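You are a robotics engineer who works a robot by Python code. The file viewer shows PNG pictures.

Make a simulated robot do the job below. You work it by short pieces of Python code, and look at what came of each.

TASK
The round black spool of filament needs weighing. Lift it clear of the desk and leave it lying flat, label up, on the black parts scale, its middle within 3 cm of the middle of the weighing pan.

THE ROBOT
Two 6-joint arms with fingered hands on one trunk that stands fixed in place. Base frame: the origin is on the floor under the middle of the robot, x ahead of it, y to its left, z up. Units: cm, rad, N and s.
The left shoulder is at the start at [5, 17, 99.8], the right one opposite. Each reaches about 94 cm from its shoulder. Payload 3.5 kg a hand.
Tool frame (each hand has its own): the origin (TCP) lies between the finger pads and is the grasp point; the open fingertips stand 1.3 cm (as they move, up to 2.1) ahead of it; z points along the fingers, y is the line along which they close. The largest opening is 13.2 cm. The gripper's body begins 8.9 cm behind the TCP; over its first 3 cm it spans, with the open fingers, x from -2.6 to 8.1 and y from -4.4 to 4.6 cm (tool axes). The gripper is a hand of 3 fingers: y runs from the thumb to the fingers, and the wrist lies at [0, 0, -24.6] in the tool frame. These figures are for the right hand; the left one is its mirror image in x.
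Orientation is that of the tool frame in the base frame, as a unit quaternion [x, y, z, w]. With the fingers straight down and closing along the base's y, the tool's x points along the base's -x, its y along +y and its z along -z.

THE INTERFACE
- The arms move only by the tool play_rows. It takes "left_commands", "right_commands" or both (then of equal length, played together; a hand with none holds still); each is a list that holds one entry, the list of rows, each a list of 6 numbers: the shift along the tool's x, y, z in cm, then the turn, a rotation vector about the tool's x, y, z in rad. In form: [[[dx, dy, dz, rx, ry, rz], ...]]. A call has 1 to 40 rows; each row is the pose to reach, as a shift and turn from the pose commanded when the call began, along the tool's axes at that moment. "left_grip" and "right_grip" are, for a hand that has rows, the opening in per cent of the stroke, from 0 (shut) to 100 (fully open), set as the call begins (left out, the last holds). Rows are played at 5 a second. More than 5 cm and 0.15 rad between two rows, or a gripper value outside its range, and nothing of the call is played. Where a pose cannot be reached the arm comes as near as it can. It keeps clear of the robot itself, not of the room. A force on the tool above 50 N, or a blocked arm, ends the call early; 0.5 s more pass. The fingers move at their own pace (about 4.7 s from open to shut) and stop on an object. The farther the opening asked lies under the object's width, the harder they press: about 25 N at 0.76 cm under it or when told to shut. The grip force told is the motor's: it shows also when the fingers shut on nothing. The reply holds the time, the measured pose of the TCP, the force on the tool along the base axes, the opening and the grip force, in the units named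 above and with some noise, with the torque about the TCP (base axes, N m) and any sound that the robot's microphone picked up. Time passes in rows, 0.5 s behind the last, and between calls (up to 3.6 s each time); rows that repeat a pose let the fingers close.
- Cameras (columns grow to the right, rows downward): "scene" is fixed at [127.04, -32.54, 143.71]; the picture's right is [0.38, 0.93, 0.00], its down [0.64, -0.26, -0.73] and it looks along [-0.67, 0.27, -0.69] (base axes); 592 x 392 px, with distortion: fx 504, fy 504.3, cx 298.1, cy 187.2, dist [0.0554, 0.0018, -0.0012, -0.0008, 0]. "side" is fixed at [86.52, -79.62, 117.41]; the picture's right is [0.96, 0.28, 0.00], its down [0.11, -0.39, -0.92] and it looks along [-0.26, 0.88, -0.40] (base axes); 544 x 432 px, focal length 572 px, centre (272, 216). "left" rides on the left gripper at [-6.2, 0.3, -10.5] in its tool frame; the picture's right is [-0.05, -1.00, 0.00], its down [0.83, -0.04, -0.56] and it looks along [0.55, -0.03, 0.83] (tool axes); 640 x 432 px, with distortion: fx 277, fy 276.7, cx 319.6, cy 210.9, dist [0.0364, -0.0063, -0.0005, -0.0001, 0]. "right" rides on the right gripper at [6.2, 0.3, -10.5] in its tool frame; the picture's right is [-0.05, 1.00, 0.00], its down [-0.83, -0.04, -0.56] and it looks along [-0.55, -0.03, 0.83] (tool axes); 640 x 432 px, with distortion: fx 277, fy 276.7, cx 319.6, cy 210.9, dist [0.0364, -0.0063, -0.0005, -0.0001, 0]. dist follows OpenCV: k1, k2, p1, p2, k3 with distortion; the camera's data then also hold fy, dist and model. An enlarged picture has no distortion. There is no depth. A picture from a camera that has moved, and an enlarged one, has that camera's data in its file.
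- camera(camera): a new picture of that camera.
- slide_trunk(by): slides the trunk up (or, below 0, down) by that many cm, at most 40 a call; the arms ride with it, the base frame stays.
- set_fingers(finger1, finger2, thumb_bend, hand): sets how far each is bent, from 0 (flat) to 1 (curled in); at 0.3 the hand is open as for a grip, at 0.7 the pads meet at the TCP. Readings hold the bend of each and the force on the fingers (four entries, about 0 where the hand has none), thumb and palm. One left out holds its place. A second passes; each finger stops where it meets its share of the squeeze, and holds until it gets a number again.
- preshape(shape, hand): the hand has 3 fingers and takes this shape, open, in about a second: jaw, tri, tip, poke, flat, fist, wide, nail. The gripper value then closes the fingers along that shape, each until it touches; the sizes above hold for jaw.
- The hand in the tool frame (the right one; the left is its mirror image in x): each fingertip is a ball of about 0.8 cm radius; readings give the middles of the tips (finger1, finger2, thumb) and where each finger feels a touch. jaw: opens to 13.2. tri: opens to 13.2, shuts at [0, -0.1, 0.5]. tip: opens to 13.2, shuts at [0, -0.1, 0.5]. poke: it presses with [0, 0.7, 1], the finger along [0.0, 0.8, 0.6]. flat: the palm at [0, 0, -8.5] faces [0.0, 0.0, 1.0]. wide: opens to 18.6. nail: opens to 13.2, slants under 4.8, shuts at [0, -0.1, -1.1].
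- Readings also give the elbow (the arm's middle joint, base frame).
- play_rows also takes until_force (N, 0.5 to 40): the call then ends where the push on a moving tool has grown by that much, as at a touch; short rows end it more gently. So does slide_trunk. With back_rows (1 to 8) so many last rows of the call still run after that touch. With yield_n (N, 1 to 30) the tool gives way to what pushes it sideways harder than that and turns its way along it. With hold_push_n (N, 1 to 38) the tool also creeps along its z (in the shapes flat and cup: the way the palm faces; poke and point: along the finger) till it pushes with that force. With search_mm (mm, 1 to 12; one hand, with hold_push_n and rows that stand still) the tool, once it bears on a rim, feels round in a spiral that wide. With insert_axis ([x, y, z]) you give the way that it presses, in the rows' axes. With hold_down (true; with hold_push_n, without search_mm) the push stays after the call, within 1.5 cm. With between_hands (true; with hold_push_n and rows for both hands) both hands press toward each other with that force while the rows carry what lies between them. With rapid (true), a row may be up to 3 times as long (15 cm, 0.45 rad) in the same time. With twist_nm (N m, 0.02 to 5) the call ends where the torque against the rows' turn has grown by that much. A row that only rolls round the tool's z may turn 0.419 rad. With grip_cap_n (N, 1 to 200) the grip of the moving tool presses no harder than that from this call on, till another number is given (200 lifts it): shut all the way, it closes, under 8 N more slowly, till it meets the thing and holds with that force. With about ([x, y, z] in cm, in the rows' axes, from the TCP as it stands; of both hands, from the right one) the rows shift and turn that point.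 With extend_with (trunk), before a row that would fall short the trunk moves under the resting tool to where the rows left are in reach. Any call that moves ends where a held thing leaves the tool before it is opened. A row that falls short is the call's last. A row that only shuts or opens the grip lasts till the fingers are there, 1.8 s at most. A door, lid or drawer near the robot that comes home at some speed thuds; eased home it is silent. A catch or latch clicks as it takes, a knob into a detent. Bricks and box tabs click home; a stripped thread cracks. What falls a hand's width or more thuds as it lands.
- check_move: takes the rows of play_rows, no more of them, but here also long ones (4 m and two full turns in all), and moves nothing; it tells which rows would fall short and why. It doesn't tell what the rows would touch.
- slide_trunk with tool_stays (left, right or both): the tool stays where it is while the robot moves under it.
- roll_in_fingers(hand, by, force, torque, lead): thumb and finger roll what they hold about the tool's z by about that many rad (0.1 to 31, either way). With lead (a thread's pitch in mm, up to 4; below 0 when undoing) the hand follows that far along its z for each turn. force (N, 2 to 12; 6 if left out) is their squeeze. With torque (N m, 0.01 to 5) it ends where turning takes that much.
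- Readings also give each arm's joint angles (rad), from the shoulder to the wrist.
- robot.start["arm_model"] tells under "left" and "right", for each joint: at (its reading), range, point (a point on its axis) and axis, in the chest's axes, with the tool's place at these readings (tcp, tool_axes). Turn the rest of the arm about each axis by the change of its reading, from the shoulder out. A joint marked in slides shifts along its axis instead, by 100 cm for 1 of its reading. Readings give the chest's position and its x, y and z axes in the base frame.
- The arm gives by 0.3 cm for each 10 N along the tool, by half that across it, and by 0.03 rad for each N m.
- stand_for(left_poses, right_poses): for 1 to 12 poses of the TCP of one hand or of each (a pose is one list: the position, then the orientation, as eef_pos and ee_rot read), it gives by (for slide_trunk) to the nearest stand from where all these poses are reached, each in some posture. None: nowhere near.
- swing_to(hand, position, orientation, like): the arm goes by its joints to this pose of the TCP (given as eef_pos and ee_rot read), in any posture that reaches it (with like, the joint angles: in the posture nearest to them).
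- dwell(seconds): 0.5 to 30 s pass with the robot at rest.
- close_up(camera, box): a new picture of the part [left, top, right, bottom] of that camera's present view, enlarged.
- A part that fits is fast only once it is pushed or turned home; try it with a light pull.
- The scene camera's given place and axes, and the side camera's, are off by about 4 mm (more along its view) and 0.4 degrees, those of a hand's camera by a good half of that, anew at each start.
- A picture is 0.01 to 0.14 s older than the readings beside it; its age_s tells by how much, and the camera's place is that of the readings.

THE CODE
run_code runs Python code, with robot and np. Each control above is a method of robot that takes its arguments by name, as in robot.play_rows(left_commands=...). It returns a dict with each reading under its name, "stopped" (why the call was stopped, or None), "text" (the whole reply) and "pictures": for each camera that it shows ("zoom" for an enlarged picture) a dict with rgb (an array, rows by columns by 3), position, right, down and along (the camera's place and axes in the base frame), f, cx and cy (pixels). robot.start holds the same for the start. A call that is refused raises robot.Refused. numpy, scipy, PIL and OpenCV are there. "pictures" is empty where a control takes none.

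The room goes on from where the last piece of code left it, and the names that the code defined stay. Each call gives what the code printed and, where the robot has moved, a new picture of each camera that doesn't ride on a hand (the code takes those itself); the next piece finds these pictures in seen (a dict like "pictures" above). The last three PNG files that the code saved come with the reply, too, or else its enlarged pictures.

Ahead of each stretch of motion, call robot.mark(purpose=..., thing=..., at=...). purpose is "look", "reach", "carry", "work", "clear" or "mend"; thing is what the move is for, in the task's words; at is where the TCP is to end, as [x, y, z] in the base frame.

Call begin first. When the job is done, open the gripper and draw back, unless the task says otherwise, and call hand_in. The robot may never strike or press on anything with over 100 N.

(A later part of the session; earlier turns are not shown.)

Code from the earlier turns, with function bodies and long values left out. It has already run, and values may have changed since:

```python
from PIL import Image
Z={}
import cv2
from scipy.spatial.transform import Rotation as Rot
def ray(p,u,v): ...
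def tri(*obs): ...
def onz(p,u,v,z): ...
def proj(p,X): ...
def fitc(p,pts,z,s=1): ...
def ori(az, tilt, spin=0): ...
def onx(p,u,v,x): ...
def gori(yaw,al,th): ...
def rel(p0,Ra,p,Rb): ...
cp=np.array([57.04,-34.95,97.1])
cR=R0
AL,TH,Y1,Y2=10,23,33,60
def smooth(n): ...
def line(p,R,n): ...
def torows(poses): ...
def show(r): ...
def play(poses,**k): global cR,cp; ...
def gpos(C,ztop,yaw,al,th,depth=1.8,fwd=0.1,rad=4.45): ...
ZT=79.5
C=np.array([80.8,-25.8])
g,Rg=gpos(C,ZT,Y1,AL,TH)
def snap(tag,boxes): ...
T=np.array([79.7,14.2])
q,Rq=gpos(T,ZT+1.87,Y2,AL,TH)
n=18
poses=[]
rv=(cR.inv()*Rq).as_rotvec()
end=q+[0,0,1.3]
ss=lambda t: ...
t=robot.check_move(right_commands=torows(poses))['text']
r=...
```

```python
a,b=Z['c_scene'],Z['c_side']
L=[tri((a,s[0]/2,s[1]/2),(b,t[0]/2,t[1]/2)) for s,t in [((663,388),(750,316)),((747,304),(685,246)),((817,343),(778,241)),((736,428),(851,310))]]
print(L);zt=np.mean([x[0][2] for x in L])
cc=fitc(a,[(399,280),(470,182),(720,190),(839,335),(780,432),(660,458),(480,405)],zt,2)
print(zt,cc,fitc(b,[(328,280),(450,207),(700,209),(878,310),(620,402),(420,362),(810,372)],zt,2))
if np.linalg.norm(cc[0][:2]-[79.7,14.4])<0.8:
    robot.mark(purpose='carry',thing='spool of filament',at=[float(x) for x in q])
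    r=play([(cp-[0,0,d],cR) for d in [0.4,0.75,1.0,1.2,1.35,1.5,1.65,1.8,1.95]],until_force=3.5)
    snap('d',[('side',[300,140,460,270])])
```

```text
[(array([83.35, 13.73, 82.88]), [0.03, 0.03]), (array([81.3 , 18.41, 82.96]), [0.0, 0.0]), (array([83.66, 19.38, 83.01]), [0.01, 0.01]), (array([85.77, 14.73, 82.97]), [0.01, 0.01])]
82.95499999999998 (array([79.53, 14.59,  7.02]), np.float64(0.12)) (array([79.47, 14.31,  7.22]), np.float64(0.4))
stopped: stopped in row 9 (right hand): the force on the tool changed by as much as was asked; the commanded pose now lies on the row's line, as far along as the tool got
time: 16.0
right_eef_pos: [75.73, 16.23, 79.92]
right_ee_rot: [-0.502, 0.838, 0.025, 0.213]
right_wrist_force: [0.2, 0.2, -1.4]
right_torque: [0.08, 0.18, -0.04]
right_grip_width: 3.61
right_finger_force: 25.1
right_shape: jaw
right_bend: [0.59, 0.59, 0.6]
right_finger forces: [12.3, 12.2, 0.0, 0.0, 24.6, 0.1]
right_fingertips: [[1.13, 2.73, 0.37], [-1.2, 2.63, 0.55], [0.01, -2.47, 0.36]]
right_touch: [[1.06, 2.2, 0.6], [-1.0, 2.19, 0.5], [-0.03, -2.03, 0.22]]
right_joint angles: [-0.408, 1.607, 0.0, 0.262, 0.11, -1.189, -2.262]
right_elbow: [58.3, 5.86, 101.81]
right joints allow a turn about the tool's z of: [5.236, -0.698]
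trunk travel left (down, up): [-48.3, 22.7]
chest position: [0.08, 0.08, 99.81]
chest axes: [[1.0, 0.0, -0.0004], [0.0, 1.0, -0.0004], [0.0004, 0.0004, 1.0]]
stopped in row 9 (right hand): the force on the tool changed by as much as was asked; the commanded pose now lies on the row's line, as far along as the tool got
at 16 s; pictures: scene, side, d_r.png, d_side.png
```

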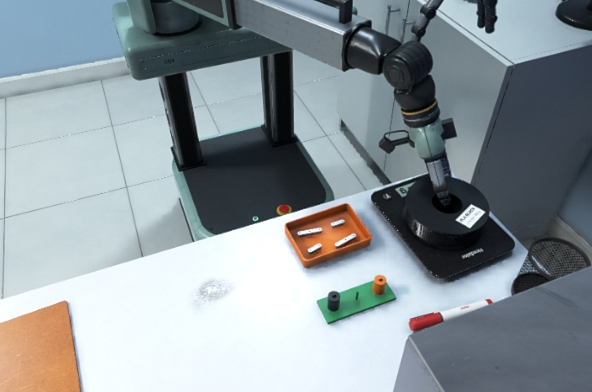

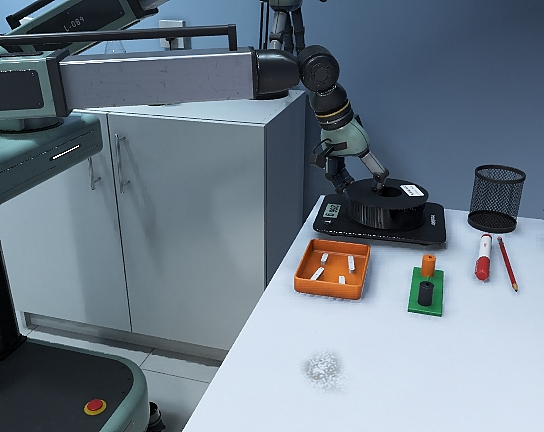

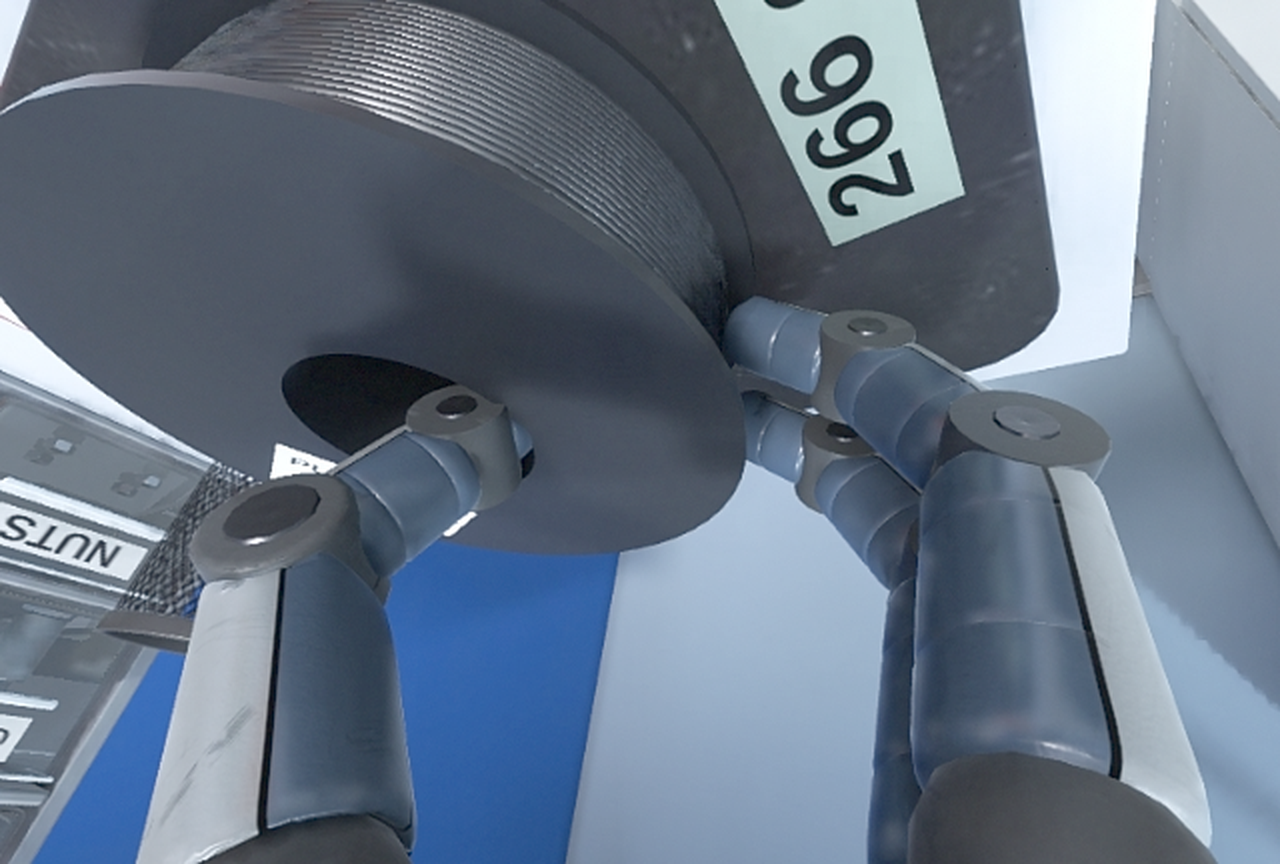

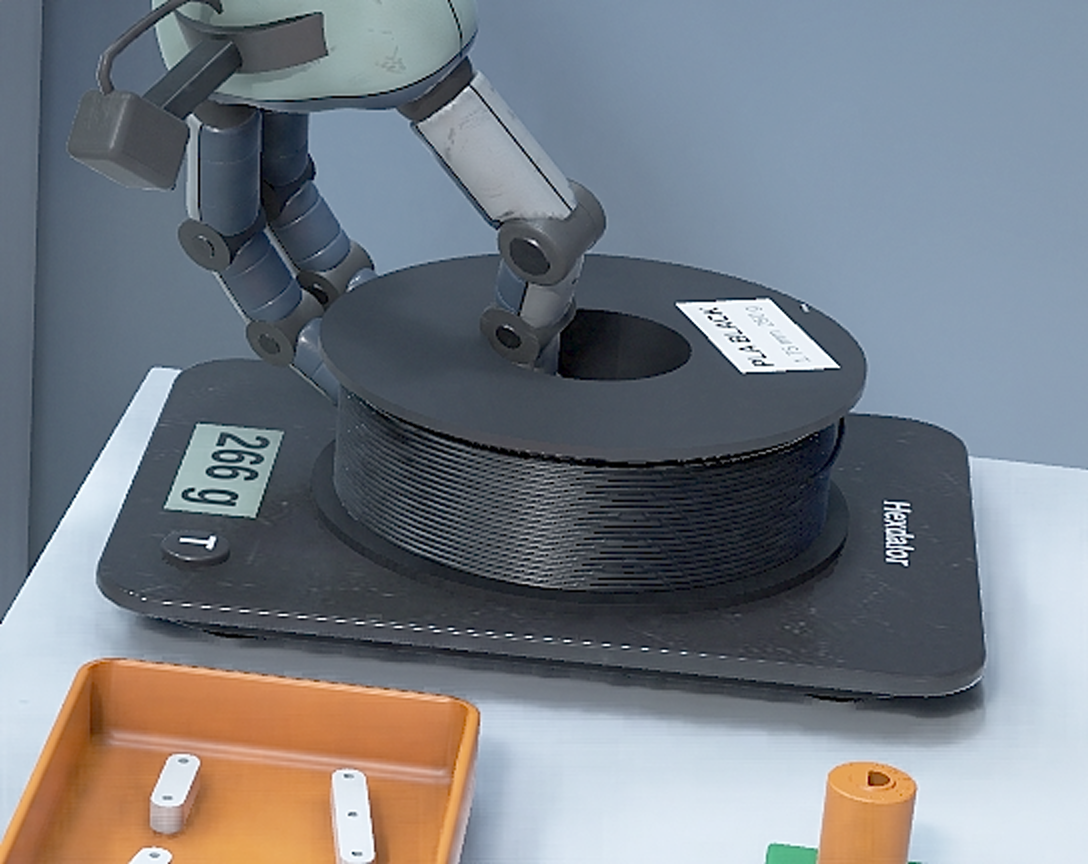

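```python
up=np.array([0,0,1.])-cR.as_matrix()[:,2];up/=up[2]
poses=[(cp+13*s*up+ss((13*s-4.5)/8.5)*np.array([-1.5,-4,0]),cR) for s in smooth(10)]
t=robot.check_move(right_commands=torows(poses))['text'];print(t)
robot.mark(purpose='clear',thing='spool of filament',at=[float(x) for x in poses[-1][0]])
r=play([(cp,cR)],right_grip=53)
if t.startswith('every row') and r['right_grip_width']>6.5 and max(r['right_finger forces'])<1:
    r=play(poses)
snap('e',[('scene',[360,140,530,290]),('side',[300,140,460,270])])
```

```text
every row is in reach
right fingertips at the last pose, as now bent (base frame): [[69.3, 11.1, 91.5], [70.3, 13.0, 92.4], [74.2, 9.5, 92.9]]
stopped: None
time: 17.2
right_eef_pos: [75.76, 16.26, 79.92]
right_ee_rot: [-0.502, 0.838, 0.025, 0.213]
right_wrist_force: [-0.6, -0.6, -0.3]
right_mean force: [-0.29, 0.18, -0.34]
right_torque: [0.02, 0.0, 0.02]
right_grip_width: 7.05
right_finger_force: 0.0
right_shape: jaw
right_bend: [0.49, 0.49, 0.49]
right_finger forces: [0.1, 0.0, 0.1, 0.1, 0.0, 0.0]
right_fingertips: [[1.26, 4.28, 0.49], [-1.19, 4.31, 0.54], [-0.01, -4.38, 0.43]]
right_joint angles: [-0.408, 1.607, 0.0, 0.262, 0.11, -1.189, -2.262]
right_elbow: [58.3, 5.86, 101.81]
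right joints allow a turn about the tool's z of: [5.236, -0.698]
trunk travel left (down, up): [-48.3, 22.7]
chest position: [0.07, 0.08, 99.81]
chest axes: [[1.0, 0.0, -0.0003], [0.0, 1.0, -0.0004], [0.0003, 0.0004, 1.0]]
stopped: None
time: 19.7
right_eef_pos: [71.81, 10.6, 92.74]
right_ee_rot: [-0.502, 0.838, 0.025, 0.213]
right_wrist_force: [0.4, -0.9, -0.8]
right_torque: [0.02, 0.0, 0.01]
right_grip_width: 7.05
right_finger_force: 0.1
right_shape: jaw
right_bend: [0.49, 0.49, 0.49]
right_finger forces: [0.1, 0.0, 0.1, 0.0, 0.0, 0.0]
right_fingertips: [[1.26, 4.28, 0.49], [-1.19, 4.31, 0.54], [-0.01, -4.38, 0.43]]
right_joint angles: [-0.349, 1.813, 0.0, 0.223, 0.127, -1.4, -2.299]
right_elbow: [54.33, 0.92, 112.99]
right joints allow a turn about the tool's z of: [5.236, -0.698]
trunk travel left (down, up): [-48.3, 22.7]
chest position: [0.07, 0.07, 99.81]
chest axes: [[1.0, 0.0, -0.0003], [0.0, 1.0, -0.0003], [0.0003, 0.0003, 1.0]]
at 20 s; pictures: scene, side, e_r.png, e_scene.png, e_side.png
```

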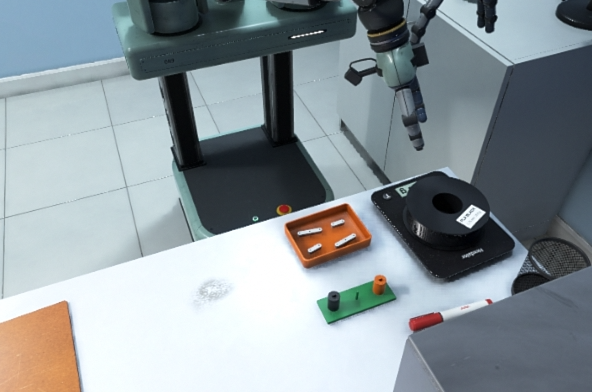

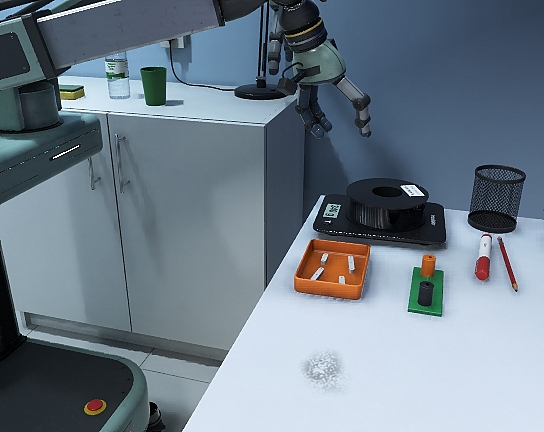

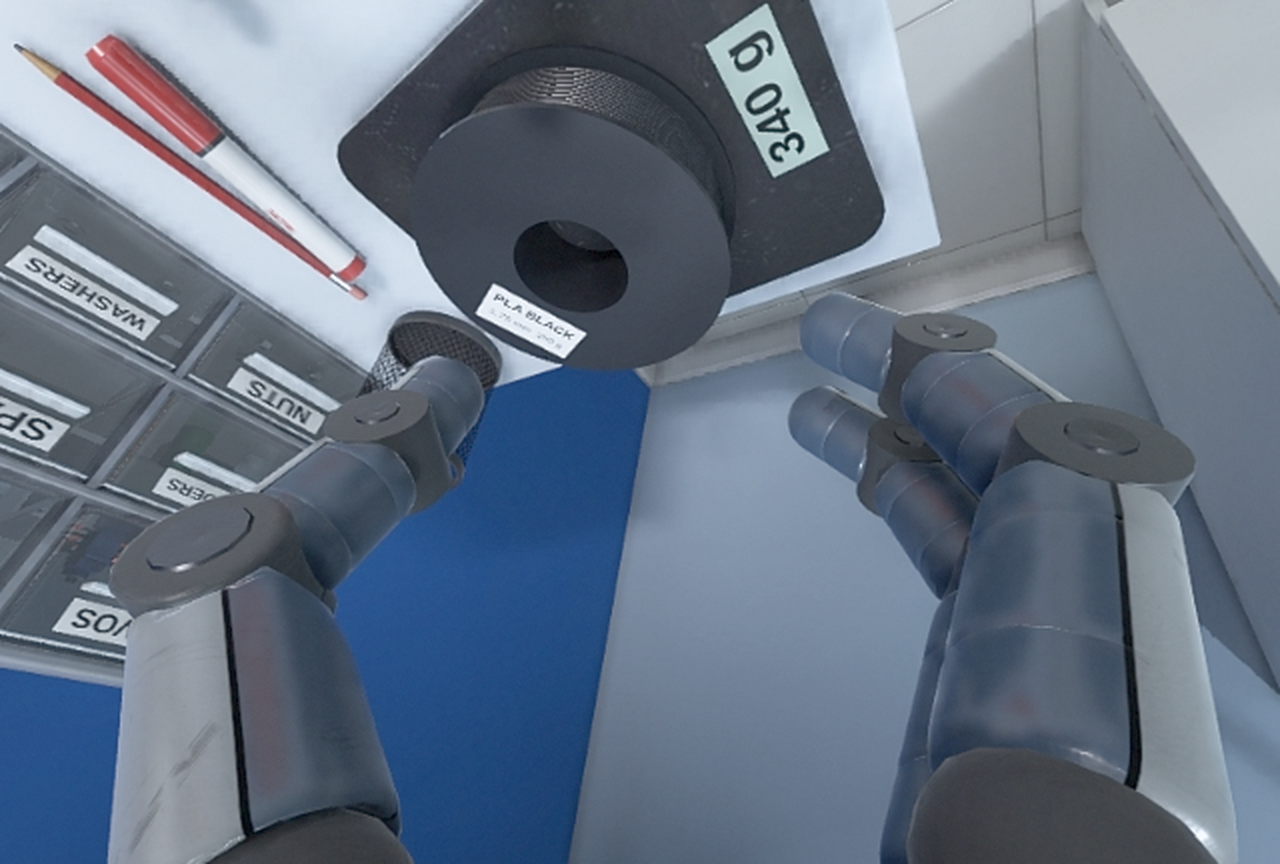

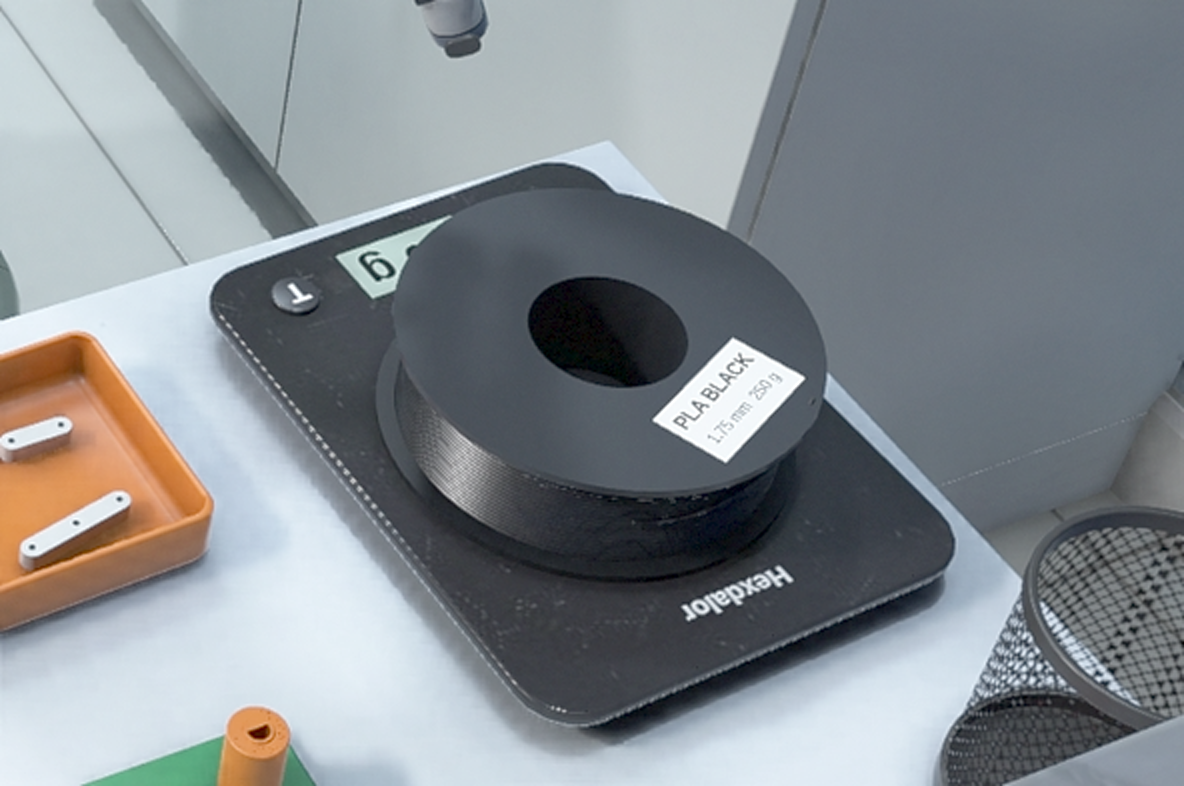

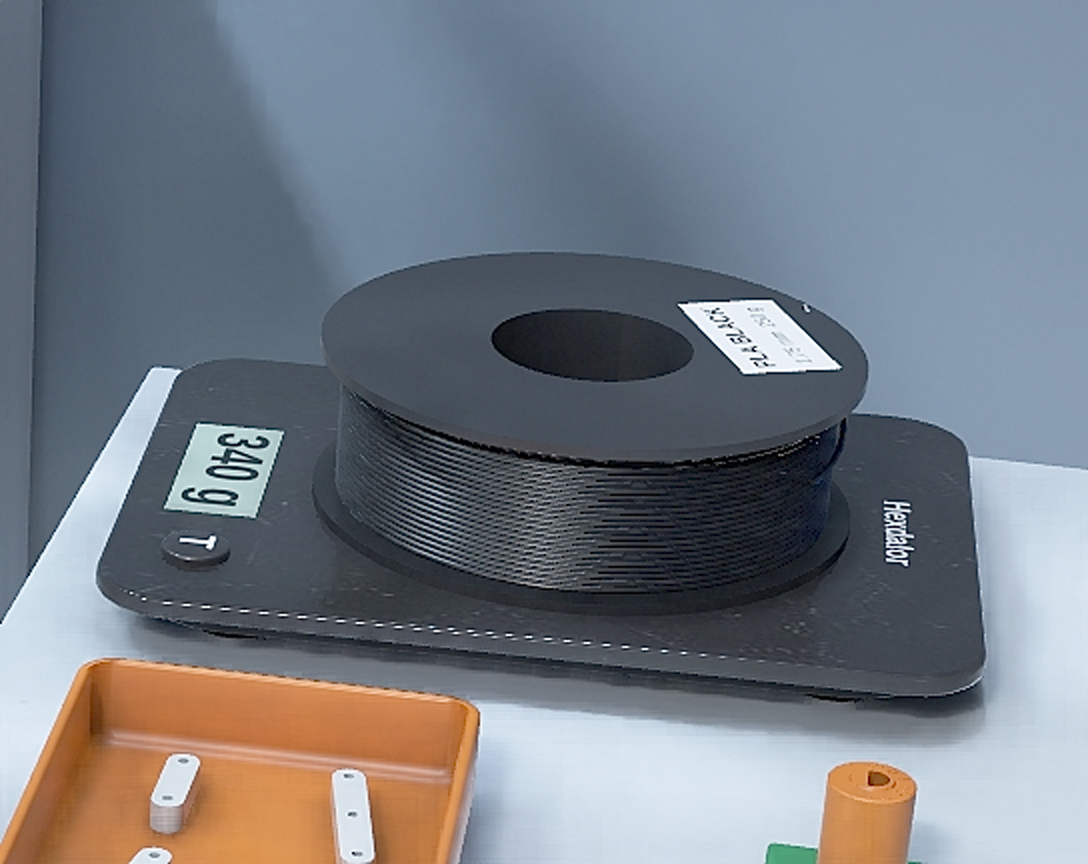

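```python
a,b=Z['e_scene'],Z['e_side']
X,e=tri((a,608/2,331/2),(b,593/2,345/2));print(X,e)
pan=np.mean([onz(Z['sc_scene'],u,v,76.87) for u,v in [(85,97),(260,35),(300,40),(500,235),(495,268),(305,352),(260,343),(78,118)]],0)
print(pan,np.linalg.norm(X[:2]-pan[:2]),X[2]-pan[2])
```

```text
[79.4  14.73 81.31] [0.01, 0.01]
[78.71364282 14.49909593 76.87      ] 0.7241566622481609 4.439999999999998
at 20 s; pictures: none, as the robot has not moved
```

Request:
hand_in()

```text
Handed in.
```

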